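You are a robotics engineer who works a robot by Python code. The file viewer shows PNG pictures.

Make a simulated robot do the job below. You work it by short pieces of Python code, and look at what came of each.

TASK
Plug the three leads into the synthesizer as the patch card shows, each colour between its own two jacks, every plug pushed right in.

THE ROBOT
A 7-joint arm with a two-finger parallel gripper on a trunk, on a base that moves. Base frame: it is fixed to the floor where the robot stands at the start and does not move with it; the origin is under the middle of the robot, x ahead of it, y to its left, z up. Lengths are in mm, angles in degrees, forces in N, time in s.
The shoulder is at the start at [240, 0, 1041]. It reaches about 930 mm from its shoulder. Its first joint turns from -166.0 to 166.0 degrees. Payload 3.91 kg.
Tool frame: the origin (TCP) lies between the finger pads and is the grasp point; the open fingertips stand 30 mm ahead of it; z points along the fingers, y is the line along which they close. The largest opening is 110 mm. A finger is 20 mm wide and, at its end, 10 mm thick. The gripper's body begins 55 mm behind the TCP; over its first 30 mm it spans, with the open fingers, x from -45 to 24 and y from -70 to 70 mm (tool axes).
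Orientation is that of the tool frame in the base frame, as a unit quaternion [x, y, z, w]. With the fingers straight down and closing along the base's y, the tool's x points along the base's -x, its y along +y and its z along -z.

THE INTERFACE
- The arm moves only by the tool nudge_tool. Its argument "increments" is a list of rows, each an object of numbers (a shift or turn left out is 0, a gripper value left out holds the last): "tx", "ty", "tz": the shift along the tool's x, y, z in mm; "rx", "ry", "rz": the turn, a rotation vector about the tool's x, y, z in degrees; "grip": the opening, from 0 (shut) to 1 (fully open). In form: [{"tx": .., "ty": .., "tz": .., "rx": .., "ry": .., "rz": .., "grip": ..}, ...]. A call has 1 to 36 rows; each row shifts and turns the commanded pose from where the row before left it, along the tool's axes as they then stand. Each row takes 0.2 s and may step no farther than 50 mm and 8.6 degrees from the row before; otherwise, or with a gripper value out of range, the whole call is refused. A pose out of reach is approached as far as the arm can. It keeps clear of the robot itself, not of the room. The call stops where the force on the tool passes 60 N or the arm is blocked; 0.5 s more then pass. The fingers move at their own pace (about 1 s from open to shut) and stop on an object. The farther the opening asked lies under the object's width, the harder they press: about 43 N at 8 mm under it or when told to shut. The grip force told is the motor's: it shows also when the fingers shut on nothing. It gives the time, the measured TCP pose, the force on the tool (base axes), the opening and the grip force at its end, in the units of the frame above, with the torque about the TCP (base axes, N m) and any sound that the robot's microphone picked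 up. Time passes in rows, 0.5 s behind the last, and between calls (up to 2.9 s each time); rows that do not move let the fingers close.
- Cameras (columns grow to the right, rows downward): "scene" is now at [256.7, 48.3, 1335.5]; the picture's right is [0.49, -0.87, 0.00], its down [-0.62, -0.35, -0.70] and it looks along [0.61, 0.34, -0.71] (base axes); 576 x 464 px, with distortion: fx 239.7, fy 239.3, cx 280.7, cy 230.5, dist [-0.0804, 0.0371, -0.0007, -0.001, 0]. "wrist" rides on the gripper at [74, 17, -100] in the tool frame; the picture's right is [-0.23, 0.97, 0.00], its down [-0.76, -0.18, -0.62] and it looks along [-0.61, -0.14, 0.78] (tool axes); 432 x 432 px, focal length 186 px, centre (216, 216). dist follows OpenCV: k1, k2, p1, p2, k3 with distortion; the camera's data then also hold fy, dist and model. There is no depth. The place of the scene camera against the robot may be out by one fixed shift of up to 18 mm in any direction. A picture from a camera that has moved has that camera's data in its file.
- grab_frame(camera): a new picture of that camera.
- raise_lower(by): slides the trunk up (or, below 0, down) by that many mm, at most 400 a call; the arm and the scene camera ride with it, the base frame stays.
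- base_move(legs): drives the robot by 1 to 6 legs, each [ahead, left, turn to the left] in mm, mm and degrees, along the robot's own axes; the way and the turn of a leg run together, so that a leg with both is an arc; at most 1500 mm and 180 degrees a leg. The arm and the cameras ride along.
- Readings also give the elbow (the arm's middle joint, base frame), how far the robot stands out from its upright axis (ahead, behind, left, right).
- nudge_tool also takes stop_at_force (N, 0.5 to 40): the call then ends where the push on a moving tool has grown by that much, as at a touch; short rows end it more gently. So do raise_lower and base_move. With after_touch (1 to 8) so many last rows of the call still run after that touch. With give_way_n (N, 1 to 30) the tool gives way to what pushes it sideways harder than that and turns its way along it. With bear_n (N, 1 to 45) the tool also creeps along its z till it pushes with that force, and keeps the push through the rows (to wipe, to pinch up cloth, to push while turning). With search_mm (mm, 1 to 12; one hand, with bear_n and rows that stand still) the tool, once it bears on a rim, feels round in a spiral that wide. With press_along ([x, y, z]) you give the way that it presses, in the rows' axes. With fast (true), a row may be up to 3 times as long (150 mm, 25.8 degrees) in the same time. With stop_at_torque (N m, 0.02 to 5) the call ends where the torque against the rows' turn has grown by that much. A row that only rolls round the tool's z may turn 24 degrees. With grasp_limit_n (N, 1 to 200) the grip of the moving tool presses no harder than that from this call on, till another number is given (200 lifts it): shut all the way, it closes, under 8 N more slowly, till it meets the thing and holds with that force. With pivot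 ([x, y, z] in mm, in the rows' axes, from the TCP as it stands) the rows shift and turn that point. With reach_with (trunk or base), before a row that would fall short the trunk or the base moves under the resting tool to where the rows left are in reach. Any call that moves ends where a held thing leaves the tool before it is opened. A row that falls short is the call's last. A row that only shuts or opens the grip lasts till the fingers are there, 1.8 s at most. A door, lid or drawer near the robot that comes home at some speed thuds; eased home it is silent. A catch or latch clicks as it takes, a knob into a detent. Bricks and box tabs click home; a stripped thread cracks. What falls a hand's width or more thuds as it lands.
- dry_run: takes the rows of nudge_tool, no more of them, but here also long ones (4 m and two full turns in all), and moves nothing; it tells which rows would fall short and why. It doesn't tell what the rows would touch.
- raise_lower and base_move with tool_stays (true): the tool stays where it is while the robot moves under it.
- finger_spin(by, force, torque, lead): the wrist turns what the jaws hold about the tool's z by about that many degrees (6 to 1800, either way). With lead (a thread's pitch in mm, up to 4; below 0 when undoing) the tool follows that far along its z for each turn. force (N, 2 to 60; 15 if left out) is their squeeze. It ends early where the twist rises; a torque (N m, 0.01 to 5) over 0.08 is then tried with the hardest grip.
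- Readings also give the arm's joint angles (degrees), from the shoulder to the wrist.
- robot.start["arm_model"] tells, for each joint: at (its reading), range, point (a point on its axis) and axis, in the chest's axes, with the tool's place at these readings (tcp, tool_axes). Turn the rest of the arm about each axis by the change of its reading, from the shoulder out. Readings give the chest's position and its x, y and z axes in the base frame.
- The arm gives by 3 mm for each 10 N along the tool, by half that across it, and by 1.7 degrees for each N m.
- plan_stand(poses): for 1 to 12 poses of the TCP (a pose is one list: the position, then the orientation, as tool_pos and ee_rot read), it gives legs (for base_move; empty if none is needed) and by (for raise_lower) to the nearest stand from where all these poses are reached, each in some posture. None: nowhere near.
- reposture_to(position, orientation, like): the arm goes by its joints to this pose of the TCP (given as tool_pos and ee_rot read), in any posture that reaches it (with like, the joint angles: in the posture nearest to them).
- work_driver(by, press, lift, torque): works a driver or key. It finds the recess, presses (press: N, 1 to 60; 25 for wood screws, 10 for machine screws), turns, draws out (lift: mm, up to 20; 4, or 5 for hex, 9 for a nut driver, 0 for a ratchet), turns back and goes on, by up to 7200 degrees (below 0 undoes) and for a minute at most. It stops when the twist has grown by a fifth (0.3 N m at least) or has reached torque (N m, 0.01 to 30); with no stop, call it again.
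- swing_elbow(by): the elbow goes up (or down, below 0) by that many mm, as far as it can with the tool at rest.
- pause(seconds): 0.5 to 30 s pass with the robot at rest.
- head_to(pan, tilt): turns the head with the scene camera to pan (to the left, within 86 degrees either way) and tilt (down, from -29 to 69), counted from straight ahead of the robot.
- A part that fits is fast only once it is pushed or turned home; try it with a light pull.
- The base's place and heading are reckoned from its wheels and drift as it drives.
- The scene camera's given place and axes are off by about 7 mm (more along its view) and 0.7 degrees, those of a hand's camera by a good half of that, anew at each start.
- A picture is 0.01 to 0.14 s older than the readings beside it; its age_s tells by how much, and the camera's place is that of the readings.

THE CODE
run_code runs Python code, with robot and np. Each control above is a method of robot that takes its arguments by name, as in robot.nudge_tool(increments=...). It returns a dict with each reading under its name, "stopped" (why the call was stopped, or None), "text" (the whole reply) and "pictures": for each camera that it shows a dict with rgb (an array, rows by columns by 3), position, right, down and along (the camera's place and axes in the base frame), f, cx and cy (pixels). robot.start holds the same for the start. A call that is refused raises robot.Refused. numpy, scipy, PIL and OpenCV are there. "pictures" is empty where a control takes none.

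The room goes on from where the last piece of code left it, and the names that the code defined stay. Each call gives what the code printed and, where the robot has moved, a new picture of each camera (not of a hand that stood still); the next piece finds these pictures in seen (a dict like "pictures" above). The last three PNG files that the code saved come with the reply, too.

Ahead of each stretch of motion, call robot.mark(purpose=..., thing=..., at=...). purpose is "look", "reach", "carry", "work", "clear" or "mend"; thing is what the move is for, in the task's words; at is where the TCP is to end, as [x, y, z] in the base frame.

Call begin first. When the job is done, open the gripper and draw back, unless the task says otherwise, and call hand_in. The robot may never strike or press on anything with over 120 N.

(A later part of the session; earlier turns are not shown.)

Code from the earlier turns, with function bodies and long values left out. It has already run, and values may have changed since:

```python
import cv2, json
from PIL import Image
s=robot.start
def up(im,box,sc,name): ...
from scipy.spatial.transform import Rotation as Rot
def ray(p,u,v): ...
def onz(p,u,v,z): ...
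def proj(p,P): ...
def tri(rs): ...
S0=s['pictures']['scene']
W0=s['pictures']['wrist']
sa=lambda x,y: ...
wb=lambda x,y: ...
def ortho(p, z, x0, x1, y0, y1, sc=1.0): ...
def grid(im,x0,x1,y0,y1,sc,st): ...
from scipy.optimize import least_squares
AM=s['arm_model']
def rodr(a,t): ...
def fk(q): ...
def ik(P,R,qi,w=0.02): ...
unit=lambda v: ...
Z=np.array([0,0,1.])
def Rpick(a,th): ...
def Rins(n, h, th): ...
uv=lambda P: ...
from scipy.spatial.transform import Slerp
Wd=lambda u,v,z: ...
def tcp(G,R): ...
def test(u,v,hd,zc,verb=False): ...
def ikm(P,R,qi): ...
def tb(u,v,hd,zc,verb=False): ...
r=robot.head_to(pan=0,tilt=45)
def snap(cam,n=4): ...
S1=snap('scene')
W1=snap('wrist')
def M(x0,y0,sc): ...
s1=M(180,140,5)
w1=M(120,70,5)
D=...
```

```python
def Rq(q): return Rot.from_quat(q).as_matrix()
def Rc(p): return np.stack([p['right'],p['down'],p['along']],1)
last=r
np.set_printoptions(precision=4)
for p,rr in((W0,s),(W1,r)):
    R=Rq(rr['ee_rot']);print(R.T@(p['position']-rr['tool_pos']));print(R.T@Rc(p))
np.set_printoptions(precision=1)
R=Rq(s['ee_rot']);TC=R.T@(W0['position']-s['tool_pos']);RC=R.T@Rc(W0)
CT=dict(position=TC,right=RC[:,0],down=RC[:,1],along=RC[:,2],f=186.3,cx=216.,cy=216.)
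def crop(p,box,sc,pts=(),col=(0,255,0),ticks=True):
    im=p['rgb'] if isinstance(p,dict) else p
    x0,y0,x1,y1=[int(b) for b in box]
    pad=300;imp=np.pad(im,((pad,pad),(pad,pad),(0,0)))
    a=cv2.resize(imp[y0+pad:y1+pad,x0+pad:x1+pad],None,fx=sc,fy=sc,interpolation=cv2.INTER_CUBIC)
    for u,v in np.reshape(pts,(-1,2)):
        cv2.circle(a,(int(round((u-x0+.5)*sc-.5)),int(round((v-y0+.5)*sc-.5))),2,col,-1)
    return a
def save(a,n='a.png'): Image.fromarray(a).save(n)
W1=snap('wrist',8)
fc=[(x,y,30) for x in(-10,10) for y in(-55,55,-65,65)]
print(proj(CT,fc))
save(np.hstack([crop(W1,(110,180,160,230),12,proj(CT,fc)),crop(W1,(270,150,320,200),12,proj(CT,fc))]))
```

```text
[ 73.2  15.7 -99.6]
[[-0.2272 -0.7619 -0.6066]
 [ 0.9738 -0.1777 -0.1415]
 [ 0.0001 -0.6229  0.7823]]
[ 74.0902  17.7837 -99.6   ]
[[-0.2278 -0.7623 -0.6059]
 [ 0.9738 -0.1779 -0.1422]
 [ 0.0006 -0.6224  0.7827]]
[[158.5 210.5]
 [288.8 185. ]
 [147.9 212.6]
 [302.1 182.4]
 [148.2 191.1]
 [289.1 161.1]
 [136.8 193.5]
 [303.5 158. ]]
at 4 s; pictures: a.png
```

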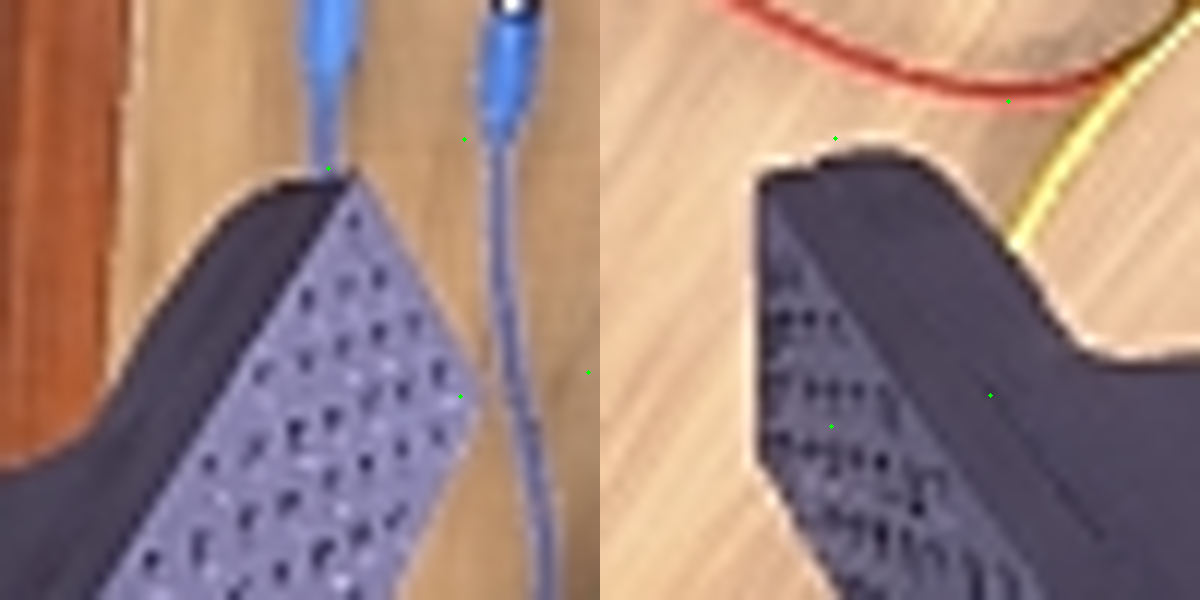

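```python
mL=M(110,180,12);mR=M(270,150,12)
FOBS=[((10,-55,30),mL(355,170)),((-10,-55,30),mL(486,405)),((10,55,30),mR(155,176)),((-10,55,30),mR(155,462))]
TC0=np.array([73.8,17.2,-99.6]);RC0=Rot.from_matrix(RC).as_matrix()
def camT(c):
    R=Rot.from_rotvec(np.radians(c[3:6])).as_matrix()@RC0
    return dict(position=TC0+c[:3],right=R[:,0],down=R[:,1],along=R[:,2],f=186.3,cx=215.5,cy=215.5)
def f(c):
    return np.r_[((proj(camT(c),[a for a,b in FOBS])-[b for a,b in FOBS])/.4).ravel(),c[:3]/4,c[3:]/.4]
o=least_squares(f,np.zeros(6));CAL=o.x;print(CAL.round(2).tolist(),o.fun)
print(s['tool_pos'],s['robot x, y, heading'],s['chest position'],np.array(s['chest position'])+AM['tcp'])
def toolpose(p):
    R=Rot.from_matrix(Rc(p)@RC0.T).as_matrix();return p['position']-R@TC0,R
print(toolpose(W0)[0],toolpose(W1)[0],r['tool_pos'])
def cal(p,c=None):
    c=CAL if c is None else c
    P,R=toolpose(p);t=camT(c);q=dict(p);q.update(position=P+R@t['position'],right=R@t['right'],down=R@t['down'],along=R@t['along'],cx=215.5,cy=215.5);return q
def plan(P,R,wps,step=40,rot=7.5,ease=True):
    """wps: list of (pos,R,grip or None); a smooth path through them, as tool-frame rows"""
    from scipy.interpolate import PchipInterpolator
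    Ps=[np.array(P,float)]+[np.array(w[0],float) for w in wps];Rs=[R]+[w[1] for w in wps]
    d=[max(np.linalg.norm(Ps[i+1]-Ps[i])/step,np.degrees(Rot.from_matrix(Rs[i].T@Rs[i+1]).magnitude())/rot,1e-3) for i in range(len(wps))]
    T=np.r_[0,np.cumsum(d)];sp=PchipInterpolator(T,np.array(Ps));sl=Slerp(T,Rot.from_matrix(Rs))
    n=max(1,int(np.ceil(T[-1])))
    while True:
        rows=[];p,r=Ps[0],R;ok=True
        for k in range(1,n+1):
            t=min(T[-1]*k/n,T[-1]);p2=sp(t);r2=sl(t).as_matrix()
            dt=r.T@(p2-p);dr=np.degrees(Rot.from_matrix(r.T@r2).as_rotvec())
            if np.linalg.norm(dt)>49.5 or np.linalg.norm(dr)>8.5: ok=False
            row=dict(zip(('tx','ty','tz','rx','ry','rz'),map(float,np.r_[dt,dr])))
            g=wps[min(np.searchsorted(T,t-1e-9)-1,len(wps)-1)]
            if len(g)>2 and g[2] is not None: row['grip']=g[2]/110
            rows.append(row);p,r=p2,r2
        if ok: return rows
        n+=1
def now():
    return toolpose(robot.grab_frame(camera='wrist')['pictures']['wrist'])
def show(r):
    print({k:r[k] for k in r if k in('stopped','time','tool_pos','wrist_force','wrist_torque','grip_width','gripper_force','joint angles','elbow','robot x, y, heading','chest position') or k not in s})
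def go(wps,step=40,rot=7.5,**kw):
    global last
    P,R=now();last=robot.nudge_tool(increments=plan(P,R,wps,step,rot),**kw);show(last)
    P,R=now();print('err',P-wps[-1][0],np.degrees(Rot.from_matrix(R@wps[-1][1].T).as_rotvec()));return last
def dry(wps):
    P,R=now();rows=plan(P,R,wps);print(len(rows),robot.dry_run(increments=rows)['text'])
LC=np.array([-10,0,30.])  # finger's low corner
F=onz(cal(W1),*w1(528,216),757);print(F)
Rp=Rpick([0.03,-1],50)
pre=F+[0,20,55]-Rp@LC;print(pre)
dry([(pre,Rp,30),(pre-[0,0,60],Rp,30)])
```

```text
[-1.21, 3.6, 4.24, -0.05, -0.01, -0.29] [-0.   0.1  0.3  0.1 -0.2 -0.5  0.1  0.3 -0.3  0.9  1.1 -0.1 -0.  -0.7]
[553.9, -28.0, 1117.4] [-2.8, -1.7, -0.1] [140.6, 1.0, 1041.2] [ 555.3  -26.8 1116.7]
[ 554.5  -29.5 1117.4] [ 675.   147.9 1117. ] [675.6, 147.8, 1117.0]
[663.7 170.7 757. ]
[663.2 207.3 838.9]
11 every row is in reach
at 4 s; pictures: scene, wrist
```

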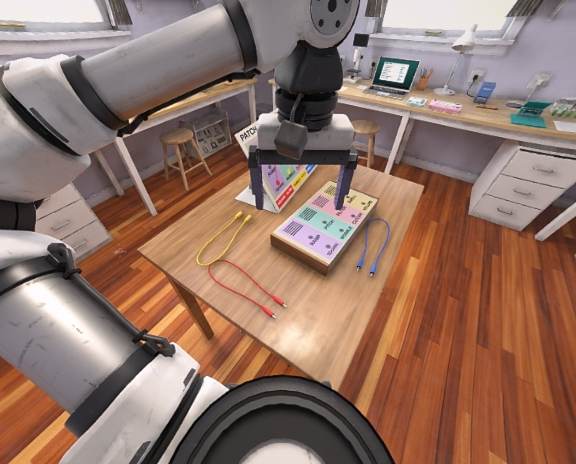

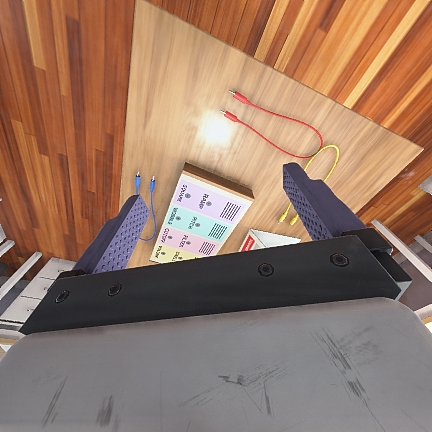

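```python
robot.mark(purpose='reach',thing='first plug of the red lead',at=(pre-[0,0,58]).tolist())
r=go([(pre,Rp,30)])
W2=snap('wrist',8);S2=snap('scene',2)
print(toolpose(W2)[0])
fc=[(x,y,30) for x in(-10,10) for y in(-r['grip_width']/2,r['grip_width']/2)]
save(crop(W2,(160,150,280,270),8,proj(camT(CAL),fc)))
save(crop(S2,(220,100,390,280),6),'b.png')
```

```text
{'stopped': None, 'time': 6.8, 'tool_pos': [659.7, 207.4, 838.7], 'wrist_force': [0.7, -0.2, 0.1], 'wrist_torque': [0.01, 0.03, -0.04], 'grip_width': 29.5, 'gripper_force': 0.0, 'joint angles': [-72.2, 84.6, 96.8, 108.4, 47.3, 90.8, 96.7], 'elbow': [301.1, 294.6, 1004.1], "joints allow a turn about the tool's z of": [90.0, -300.0], 'robot x, y, heading': [249.2, -212.1, 43.2], 'chest position': [354.1, -117.0, 1041.8]}
err [-4.1  1.   0.2] [-0.2  0.1 -0.1]
[659.1 208.3 839.1]
at 7 s; pictures: scene, wrist, a.png, b.png
```

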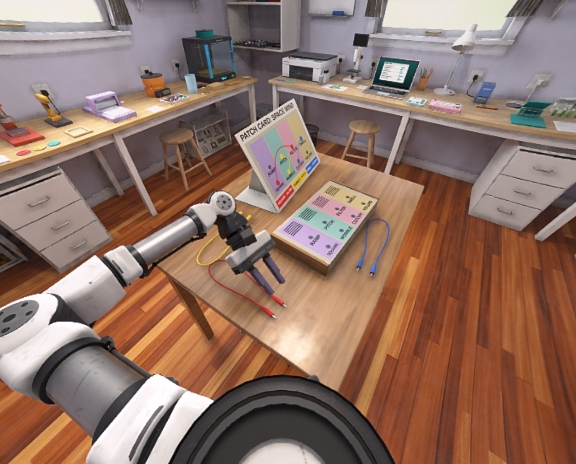

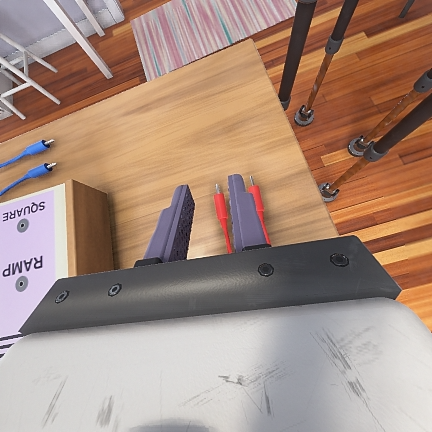

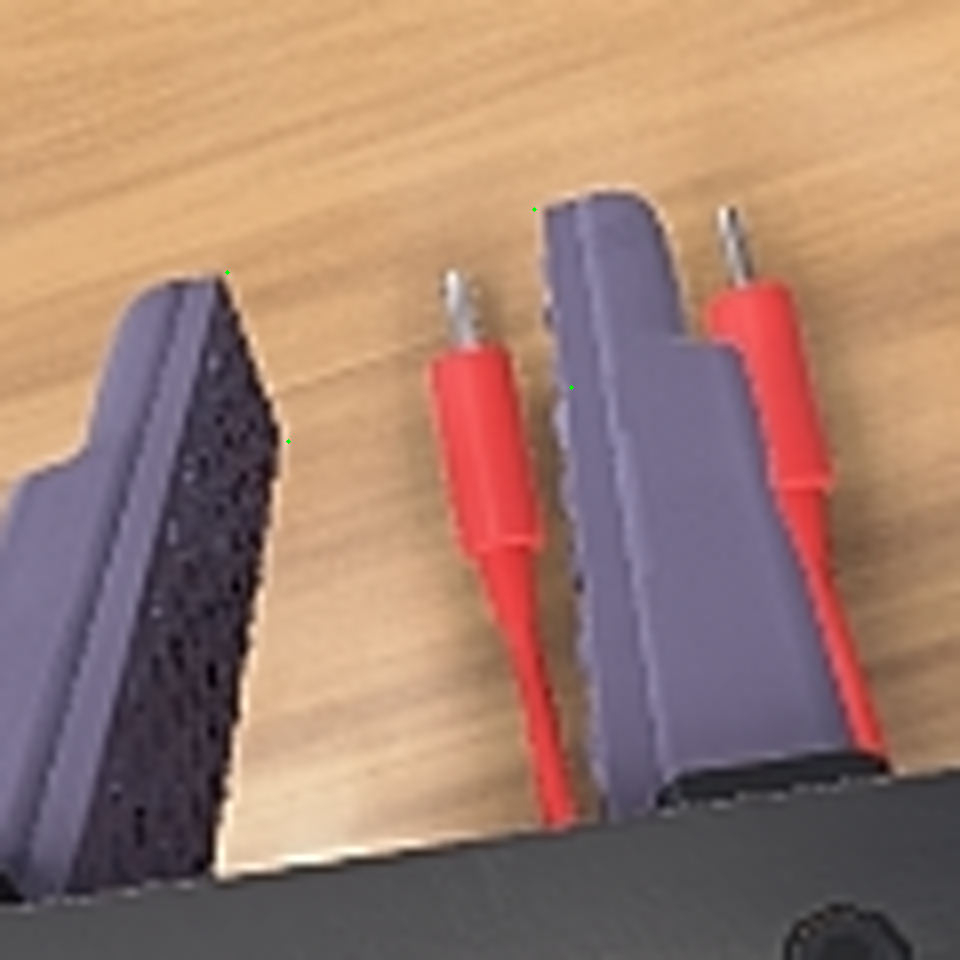

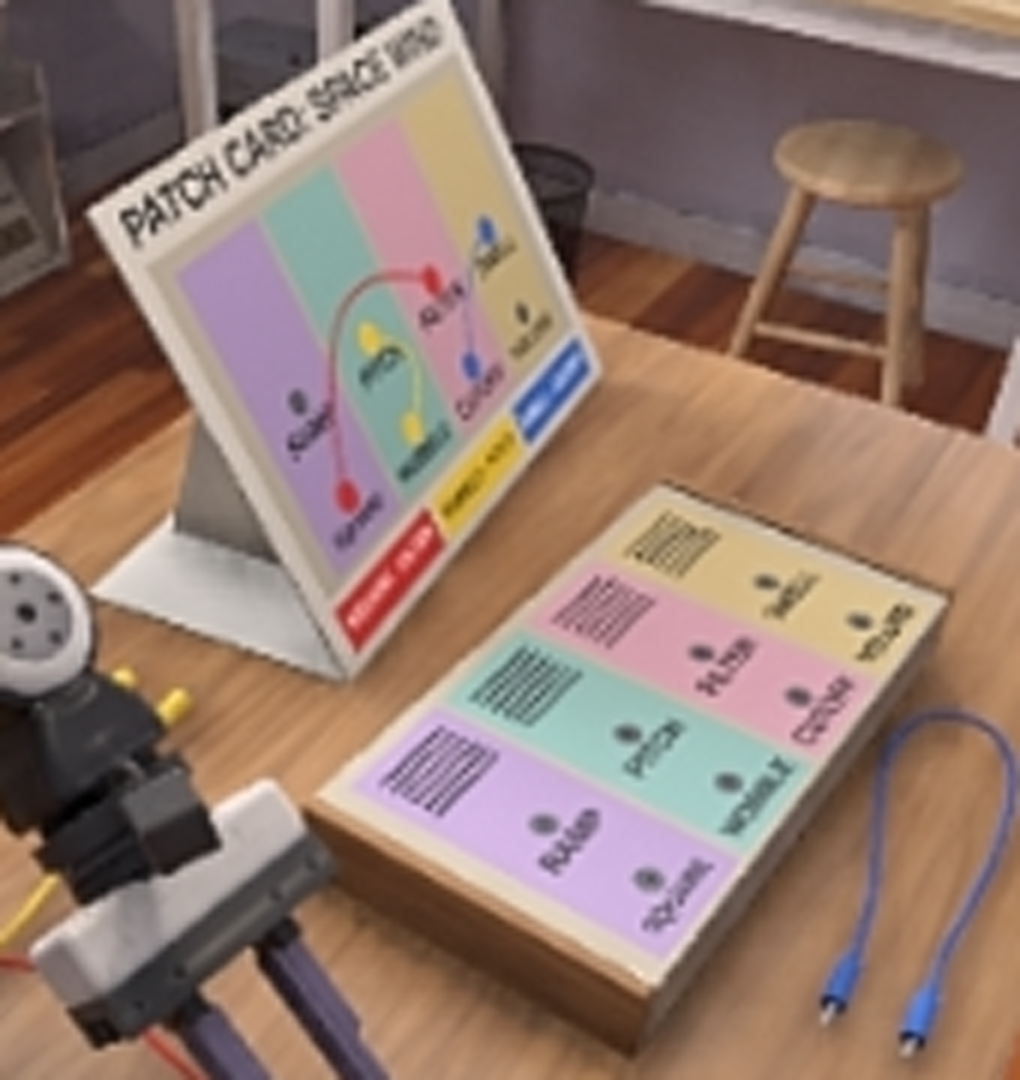

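```python
w2=M(160,150,8)
A,B=cal(W1),cal(W2)
for n,a,b in [('r1tip',w1(499,203),w2(453,272)),('r1front',w1(527,215),w2(469,358)),('r1rear',w1(582,246),w2(503,549)),('r2tip',w1(544,102),w2(726,208)),('r2front',w1(576,120),w2(750,295)),('r2rear',w1(633,155),w2(797,488))]:
    print(n,tri([ray(A,*a),ray(B,*b)]))
save(crop(W2,(0,130,130,300),7))
save(np.hstack([crop(W1,(170,155,230,215),10),crop(W1,(210,80,270,140),10)]),'b.png')
```

```text
r1tip (array([663.3, 156.8, 761.9]), [1.9, 1.9])
r1front (array([661.8, 169.5, 761.7]), [1.2, 1.2])
r1rear (array([660.1, 196.7, 761.7]), [0.9, 0.9])
r2tip (array([624.3, 154.2, 761.5]), [1.2, 1.2])
r2front (array([623. , 168.2, 764.9]), [0.8, 0.8])
r2rear (array([621.2, 195.1, 766.1]), [0.8, 0.8])
at 7 s; pictures: a.png, b.png
```

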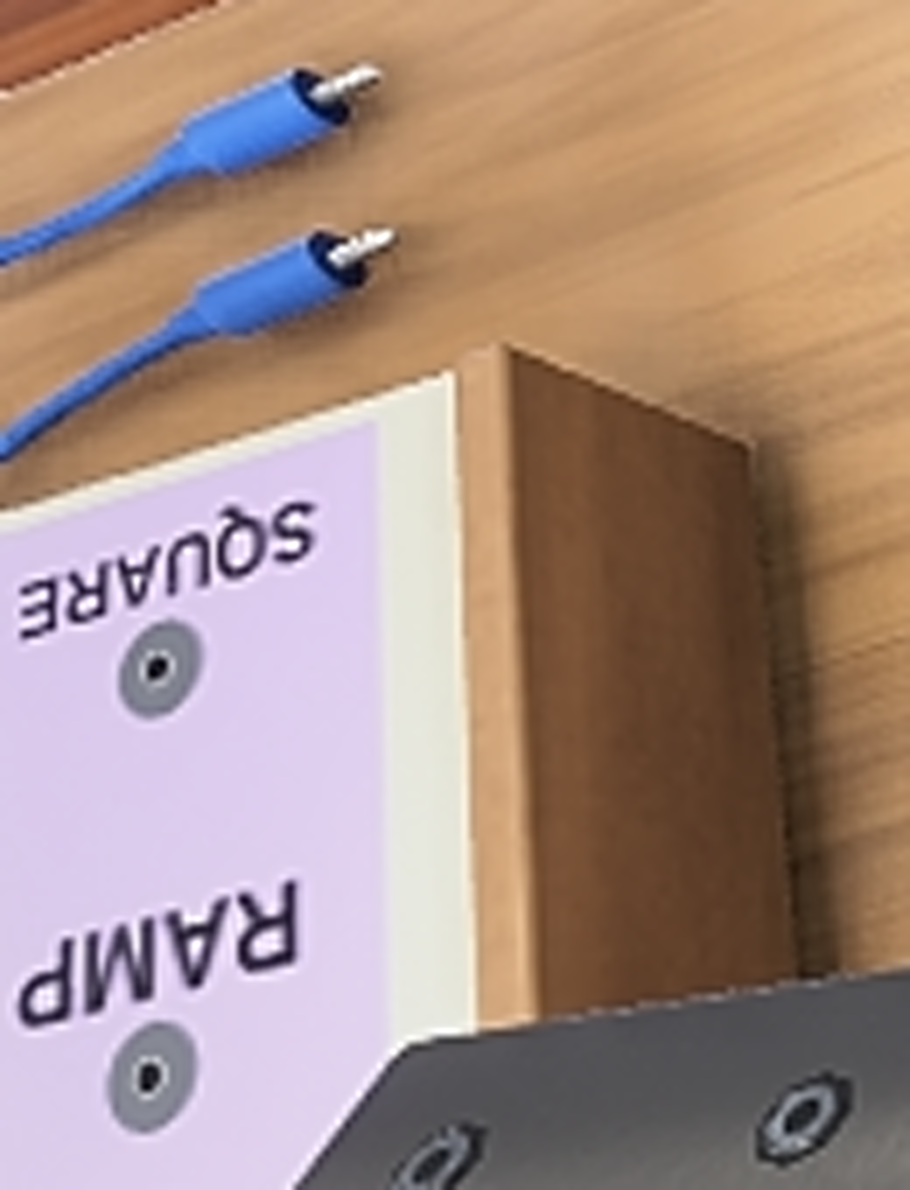

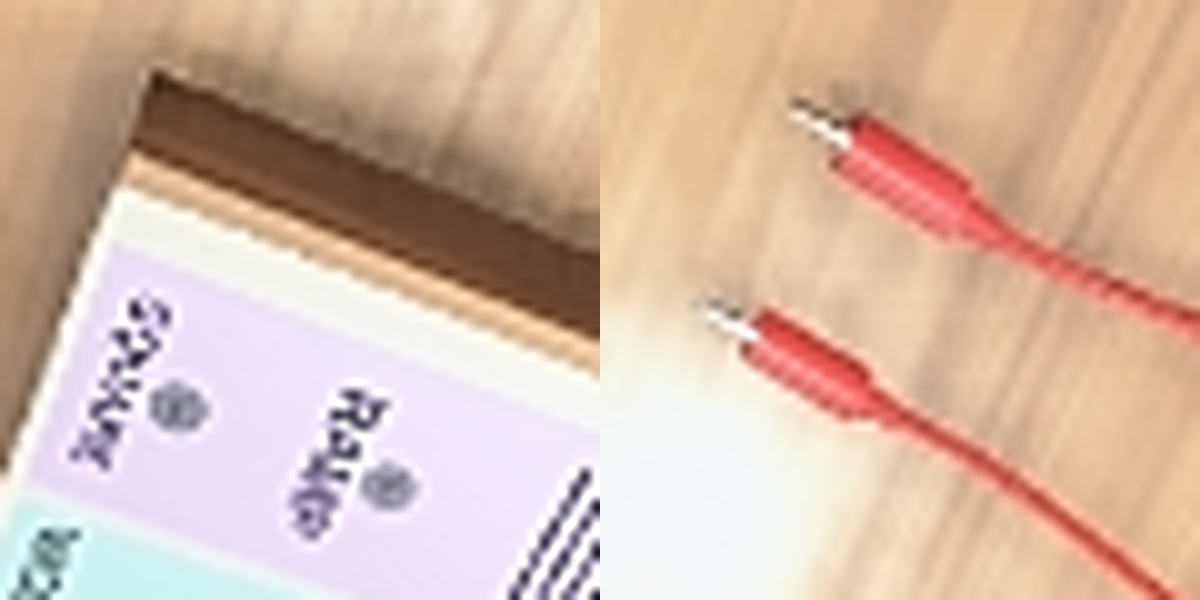

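```python
a2=M(0,130,7);a1=M(170,155,10);b1=M(210,80,10)
OB={'SQ':[(W1,a1(179,406)),(W2,a2(159,668))],'RA':[(W1,a1(388,486)),(W2,a2(151,1077))],
'flb':[(W1,a1(155,68)),(W2,a2(754,443))],'flt':[(W1,a1(131,151)),(W2,a2(506,343))],'pc':[(W1,a1(110,240)),(W2,a2(378,421))],
'b1f':[(W1,w1(164,552)),(W2,a2(334,259))],'b2f':[(W1,w1(89,529)),(W2,a2(320,96))],
'r1tip':[(W1,b1(98,300)),(W2,w2(453,272))],'r2tip':[(W1,b1(188,103)),(W2,w2(726,208))],
'r1f':[(W1,b1(152,329)),(W2,w2(469,358))],'r1r':[(W1,b1(263,394)),(W2,w2(503,549))]}
for n,o in OB.items(): print(n,tri([ray(cal(p),*u) for p,u in o]))
FOBS+= [((10,-15.3,30),w2(220,275)),((-10,-15.3,30),w2(283,441)),((10,15.3,30),w2(541,207))]
def ba(OB,sp=1.0,sr=.1):
    views=[];
    for o in OB.values():
        for p,u in o:
            if not any(p is v for v in views): views.append(p)
    ix=lambda p:[i for i,v in enumerate(views) if v is p][0]
    names=list(OB);X0=np.array([tri([ray(cal(p),*u) for p,u in OB[n]])[0] for n in names]);nv=len(views)
    def f(x):
        c=x[:6];dv=x[6:6+3*nv].reshape(-1,3);X=x[6+3*nv:].reshape(-1,3)
        cs=[cal(v,c) for v in views]
        res=[((proj(camT(c),[a for a,b in FOBS])-[b for a,b in FOBS])/.6).ravel(),c[:3]/4,c[3:]/.4,dv.ravel()/sp]
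        for n,Xi in zip(names,X):
            for p,u in OB[n]: res.append((proj(cs[ix(p)],Xi-dv[ix(p)])-u)/.35)
        return np.concatenate(res)
    o=least_squares(f,np.r_[CAL,np.zeros(3*nv),X0.ravel()]);x=o.x
    sd=np.sqrt(np.diag(np.linalg.inv(o.jac.T@o.jac)))
    print('cal',x[:6].round(2).tolist(),sd[:6].round(2).tolist(),'rms',np.sqrt(np.mean(o.fun**2)).round(2));print(x[6:6+3*nv].reshape(-1,3))
    X=dict(zip(names,x[6+3*nv:].reshape(-1,3)))
    for n,e in zip(names,sd[6+3*nv:].reshape(-1,3)): print(n,X[n],e)
    return x[:6],X
CAL,X=ba(OB)
```

```text
SQ (array([868.8, 181.1, 798.3]), [1.9, 1.9])
RA (array([864.7, 240.9, 796.7]), [1.7, 1.7])
flb (array([808.2, 140.4, 750.9]), [2.5, 2.5])
flt (array([807.8, 140.9, 801.5]), [2.2, 2.2])
pc (array([834.7, 146.6, 796.6]), [1.7, 1.7])
b1f (array([900.8,  85.7, 753.8]), [2.0, 2.0])
b2f (array([908.1,  46.6, 753.4]), [2.0, 2.0])
r1tip (array([663. , 156.2, 760.3]), [1.4, 1.4])
r2tip (array([624.2, 154. , 761. ]), [1.1, 1.1])
r1f (array([662. , 169.1, 760.3]), [1.2, 1.2])
r1r (array([660.4, 196.7, 761.5]), [1.1, 1.1])
cal [-2.1, 3.81, 3.62, 0.0, 0.42, -0.22] [0.6, 0.54, 0.58, 0.18, 0.22, 0.2] rms 0.33
[[-0.4 -0.3 -0.2]
 [ 0.4  0.3  0.2]]
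SQ [867.2 180.1 799. ] [2.4 1.1 2.1]
RA [862.3 239.6 797.9] [2.5 1.1 2.3]
flb [807.4 138.8 750.6] [2.1 1.2 2.6]
flt [807.  139.7 801.3] [1.8 1.1 2. ]
pc [833.9 145.7 797. ] [2.1 1.1 2.1]
b1f [899.4  84.5 754.9] [2.8 1.3 2.4]
b2f [906.8  45.5 754.8] [2.8 1.5 2.4]
r1tip [662.7 154.3 756.2] [1.1 1.1 2.7]
r2tip [623.3 152.  756.2] [1.1 1.1 2.5]
r1f [661.8 167.4 755.7] [1.1 1.1 2.8]
r1r [660.4 195.4 755.5] [1.1 1.  3.3]
at 7 s; pictures: none, as the robot has not moved
```

```python
a=unit(X['r1tip']-X['r1r']);Rp=Rpick(a,50);a=unit([a[0],a[1],0])
G=X['r1f']-18.5*a;G[2]=762
r=go([(G-Rp@LC,Rp)],step=20)
W3=snap('wrist',8)
save(crop(W3,(160,150,280,270),8))
save(crop(W3,(0,130,130,300),7),'b.png')
```

```text
{'stopped': None, 'time': 7.7, 'tool_pos': [663.3, 201.4, 788.9], 'wrist_force': [-0.9, 0.5, 1.2], 'wrist_torque': [0.02, 0.01, -0.01], 'grip_width': 29.5, 'gripper_force': 0.0, 'joint angles': [-72.2, 80.8, 101.3, 107.9, 52.6, 87.2, 97.7], 'elbow': [303.9, 287.9, 976.4], "joints allow a turn about the tool's z of": [80.0, -310.0], 'robot x, y, heading': [249.2, -212.1, 43.2], 'chest position': [354.2, -116.8, 1041.6]}
err [ 2.6 -0.8  1. ] [ 0.4  0.  -0.2]
at 8 s; pictures: scene, wrist, a.png, b.png
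```

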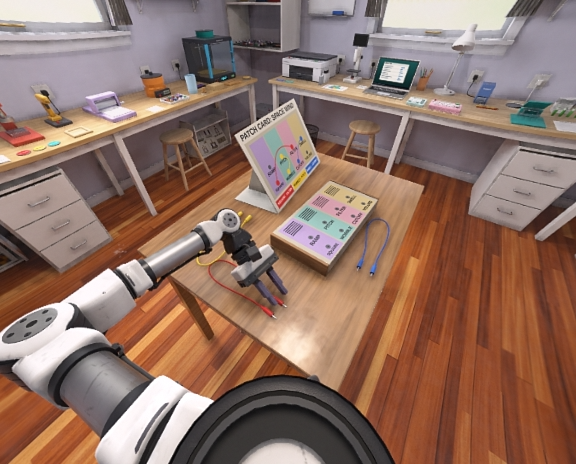

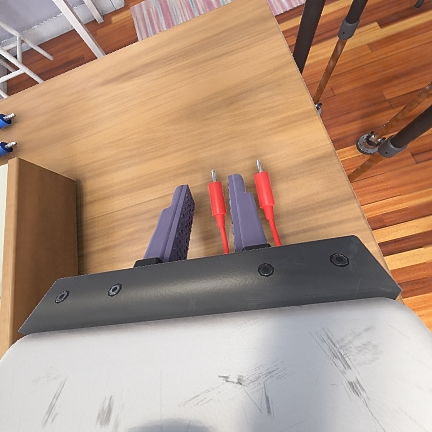

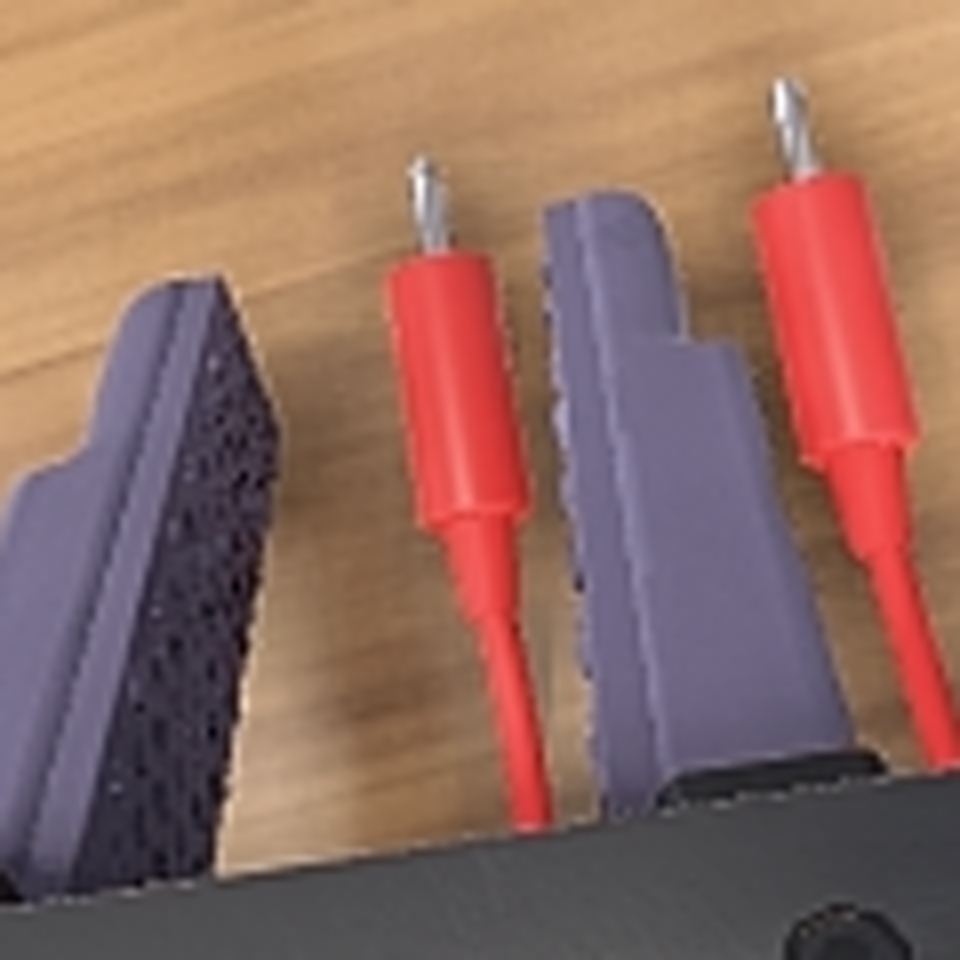

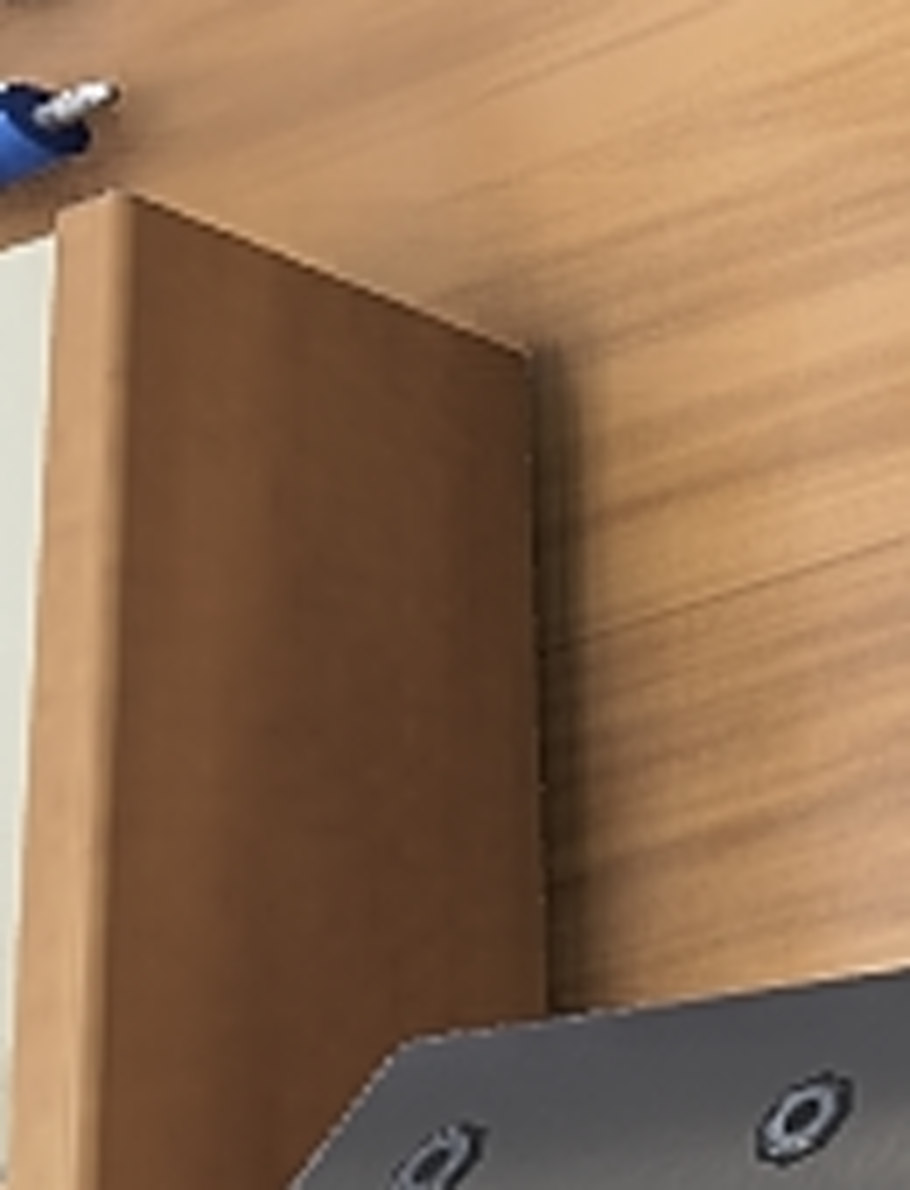

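```python
OB['r1tip'].append((W3,w2(420,157)));OB['r2tip'].append((W3,w2(783,79)));OB['r1f'].append((W3,w2(440,267)));OB['r1r'].append((W3,w2(475,523)))
OB['flb'].append((W3,a2(529,354)));OB['flt'].append((W3,a2(128,189)))
CAL,X=ba(OB)
P,R=now();print(P,P+R@LC,toolpose(W3)[0])
for u in [(420,157),(440,267),(475,523)]: print(onz(cal(W3),*w2(*u),755.5))
```

```text
cal [-2.15, 3.79, 3.59, -0.01, 0.44, -0.22] [0.56, 0.49, 0.55, 0.16, 0.19, 0.2] rms 0.37
[[-0.4 -0.3 -0.2]
 [ 0.4  0.2  0.3]
 [ 0.1  0.1 -0.1]]
SQ [867.  180.  799.2] [2.1 0.9 1.7]
RA [862.  239.4 798.1] [2.2 0.9 1.9]
flb [806.8 139.  751.6] [1.7 1.  1.9]
flt [806.8 139.3 801.3] [1.5 0.9 1.4]
pc [833.7 145.6 797.1] [1.8 1.  1.7]
b1f [899.1  84.5 755.2] [2.4 1.2 2. ]
b2f [906.4  45.5 755.1] [2.4 1.3 2. ]
r1tip [662.6 154.3 756.5] [0.8 1.  2.1]
r2tip [623.1 151.9 756.1] [0.8 1.  1.9]
r1f [661.6 167.3 756.3] [0.8 0.9 2.3]
r1r [660.5 195.4 755.3] [0.8 0.8 2.8]
[662.5 201.5 789.9] [663.3 185.2 762.9] [662.5 201.5 789.9]
[662.7 153.6 755.5]
[661.6 166.7 755.5]
[660.6 195.4 755.5]
at 8 s; pictures: none, as the robot has not moved
```

```python
def row(R,d,**k):
    t=R.T@np.array(d,float);return dict(tx=float(t[0]),ty=float(t[1]),tz=float(t[2]),**k)
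rows=[row(R,[-1.2,.3,-4]),row(R,[-1.2,.2,-3])]+[row(R,[0,0,-1.1])]*10
r=robot.nudge_tool(increments=rows,stop_at_force=3);print(r['text'])
P,R=now();print(P,P+R@LC)
W4=snap('wrist',6)
save(crop(W4,(160,150,280,270),8))
```

```text
time: 10.0
tool_pos: [662.0, 201.9, 776.8]
ee_rot: [0.658, -0.624, 0.304, 0.29]
wrist_force: [0.1, -1.2, -0.3]
wrist_torque: [0.03, 0.02, -0.01]
grip_width: 29.5
gripper_force: 0.1
joint angles: [-72.5, 80.0, 102.4, 107.6, 53.7, 86.8, 98.5]
elbow: [303.2, 284.2, 973.3]
joints allow a turn about the tool's z of: [80.0, -310.0]
trunk travel left (down, up): [-556.0, 126.0]
robot x, y, heading: [249.2, -212.1, 43.2]
stands out: [741.0, 340.0, 396.0, 340.0]
chest position: [354.2, -116.8, 1041.6]
chest axes: [[0.7275, 0.6861, 0.0], [-0.6861, 0.7275, 0.0], [0.0, 0.0, 1.0]]
head pan, tilt: [0.1, 44.9]
stopped in row 9: the force on the tool changed by as much as was asked; the commanded pose now lies on the row's line, as far along as the tool got
[661.  200.6 777.3] [661.9 184.3 750.3]
at 10 s; pictures: scene, wrist, a.png
```

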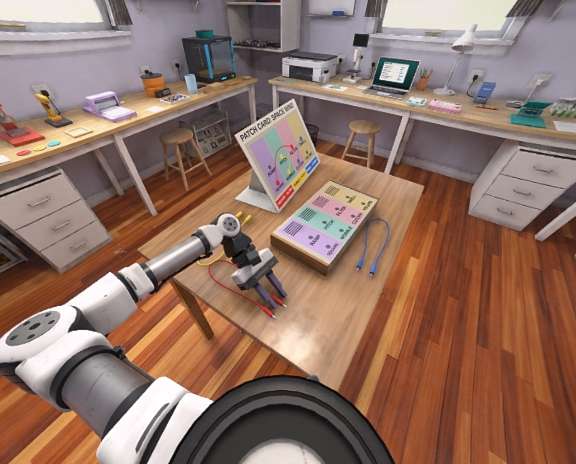

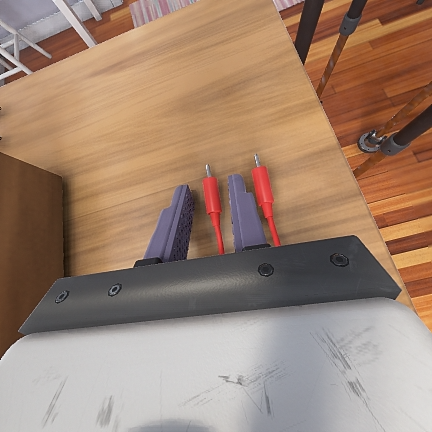

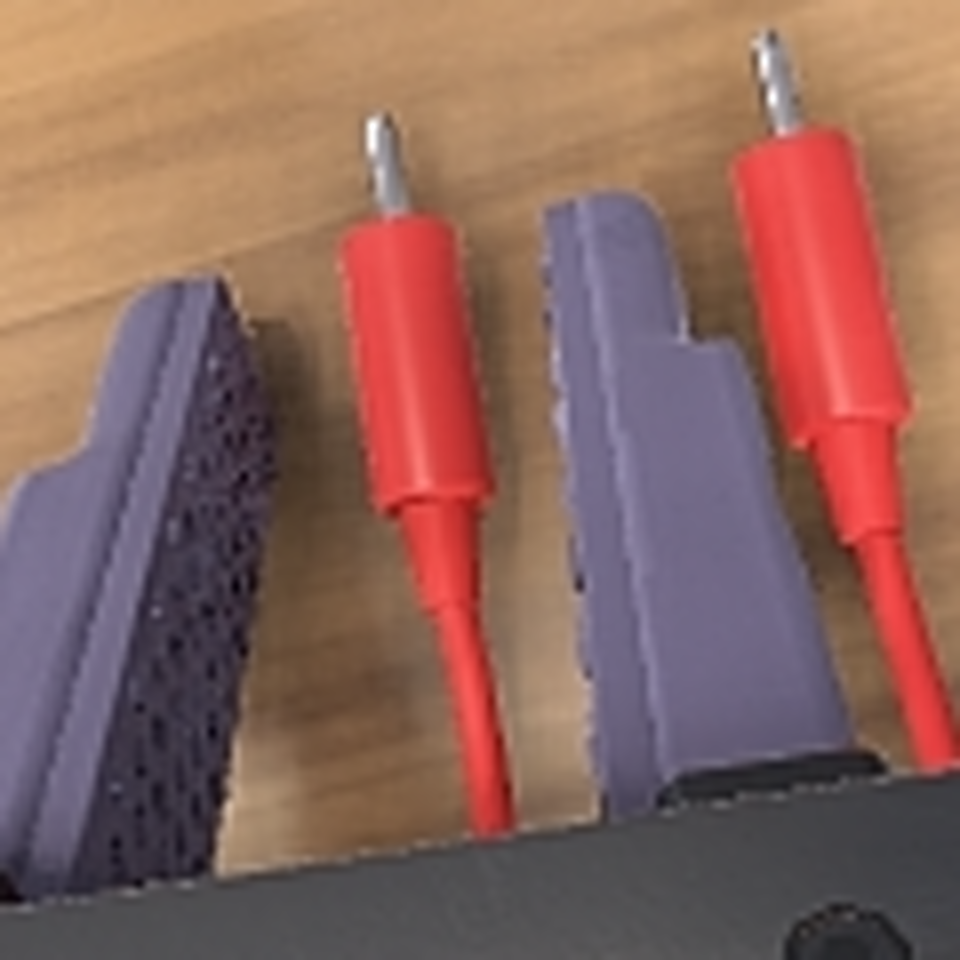

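```python
r=robot.nudge_tool(increments=[dict(grip=0)]);show(r)
W5=snap('wrist',6);Pg,Rg=toolpose(W5);print(Pg+Rg@LC)
save(crop(W5,(160,150,280,270),8))
```

```text
{'stopped': None, 'time': 11.0, 'tool_pos': [662.0, 201.9, 776.7], 'wrist_force': [0.7, 0.0, -0.3], 'mean force': [-0.02, -0.01, 0.2], 'wrist_torque': [-0.02, -0.01, 0.03], 'grip_width': 10.5, 'gripper_force': 43.1, 'joint angles': [-72.5, 80.0, 102.4, 107.6, 53.7, 86.8, 98.5], 'elbow': [303.2, 284.2, 973.3], "joints allow a turn about the tool's z of": [80.0, -310.0], 'robot x, y, heading': [249.2, -212.1, 43.2], 'chest position': [354.2, -116.8, 1041.6]}
[661.9 184.3 750.3]
at 11 s; pictures: scene, wrist, a.png
```

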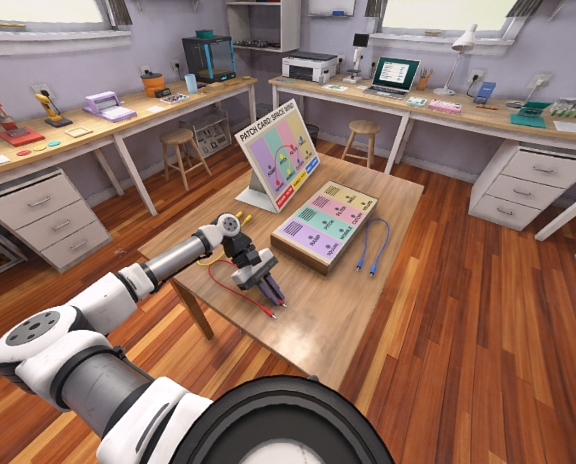

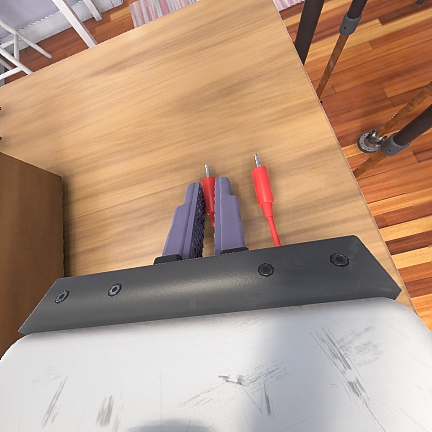

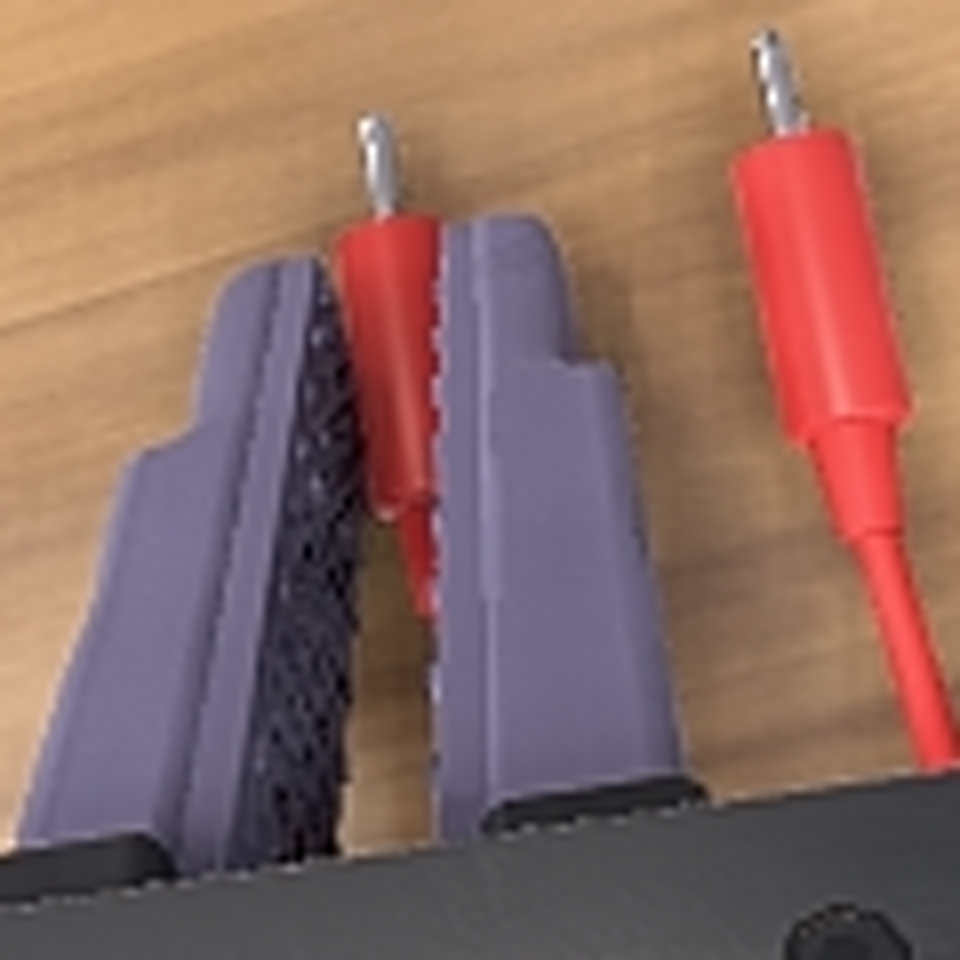

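```python
ZT=750.0
def inhand(W,tip,front):
    P,R=toolpose(W);c=cal(W)
    t=onz(c,*tip,ZT+5.7);f=onz(c,*front,ZT+5.7)
    ax=R.T@unit(np.cross(R[:,1],Z));ax*=np.sign(ax[2])
    print('tip',R.T@(t-P),'front',R.T@(f-P),'axis',ax.round(3).tolist())
    return R.T@(t-P),ax
TIP,AXT=inhand(W5,w2(372,114),w2(393,228))
def Rin(az):
    th=np.degrees(np.arctan2(AXT[2],AXT[0]));return Rins(Z,[np.cos(np.radians(az)),np.sin(np.radians(az)),0],th)
J={'SQ':np.array([867,180,798.5])}
Ri=Rin(-105)
def mid(R1,R2,t): return Slerp([0,1],Rot.from_matrix([R1,R2]))(t).as_matrix()
at=lambda T,R:(np.array(T,float)-R@TIP,R)
P,R=now()
wps=[(P+[3,0,45],R),at([770,175,850],mid(R,Ri,.55)),at(J['SQ']+[-8,0,40],mid(R,Ri,.95)),at(J['SQ']+[0,0,14],Ri)]
dry(wps)
```

```text
tip [14.2 -0.4 50.1] front [ 6.   0.1 40.4] axis [0.648, -0.0, 0.761]
14 every row is in reach
at 11 s; pictures: scene, wrist
```

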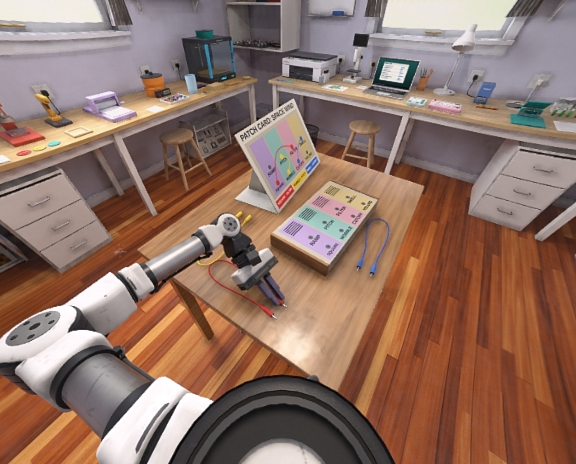

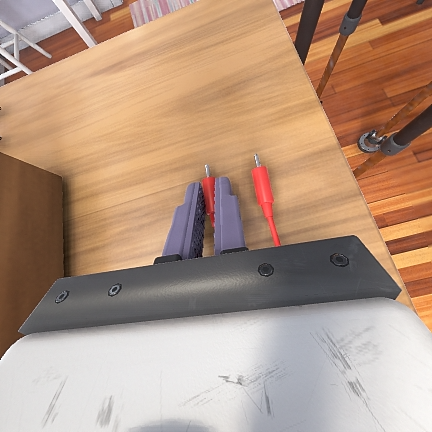

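```python
robot.mark(purpose='carry',thing='first red plug to the SQUARE jack',at=wps[-1][0].tolist())
r=go(wps,step=35,rot=6.5)
W6=snap('wrist',8);P,R=toolpose(W6)
save(crop(W6,(170,115,250,195),12,[proj(cal(W6),J['SQ']),proj(camT(CAL),TIP)]))
save(crop(W6,(0,60,320,300),4),'b.png')
```

```text
{'stopped': None, 'time': 14.6, 'tool_pos': [857.8, 164.7, 860.2], 'wrist_force': [-0.1, -0.1, 0.1], 'wrist_torque': [0.03, 0.02, -0.04], 'grip_width': 10.5, 'gripper_force': 43.0, 'joint angles': [-27.1, 106.4, 103.8, 122.6, 115.9, 94.3, 51.3], 'elbow': [574.7, 266.1, 1137.7], "joints allow a turn about the tool's z of": [120.0, -230.0], 'robot x, y, heading': [249.2, -212.1, 43.2], 'chest position': [353.3, -116.9, 1041.8]}
err [-1.1  4.5  1.1] [ 0.1 -0.3 -0.2]
at 15 s; pictures: scene, wrist, a.png, b.png
```

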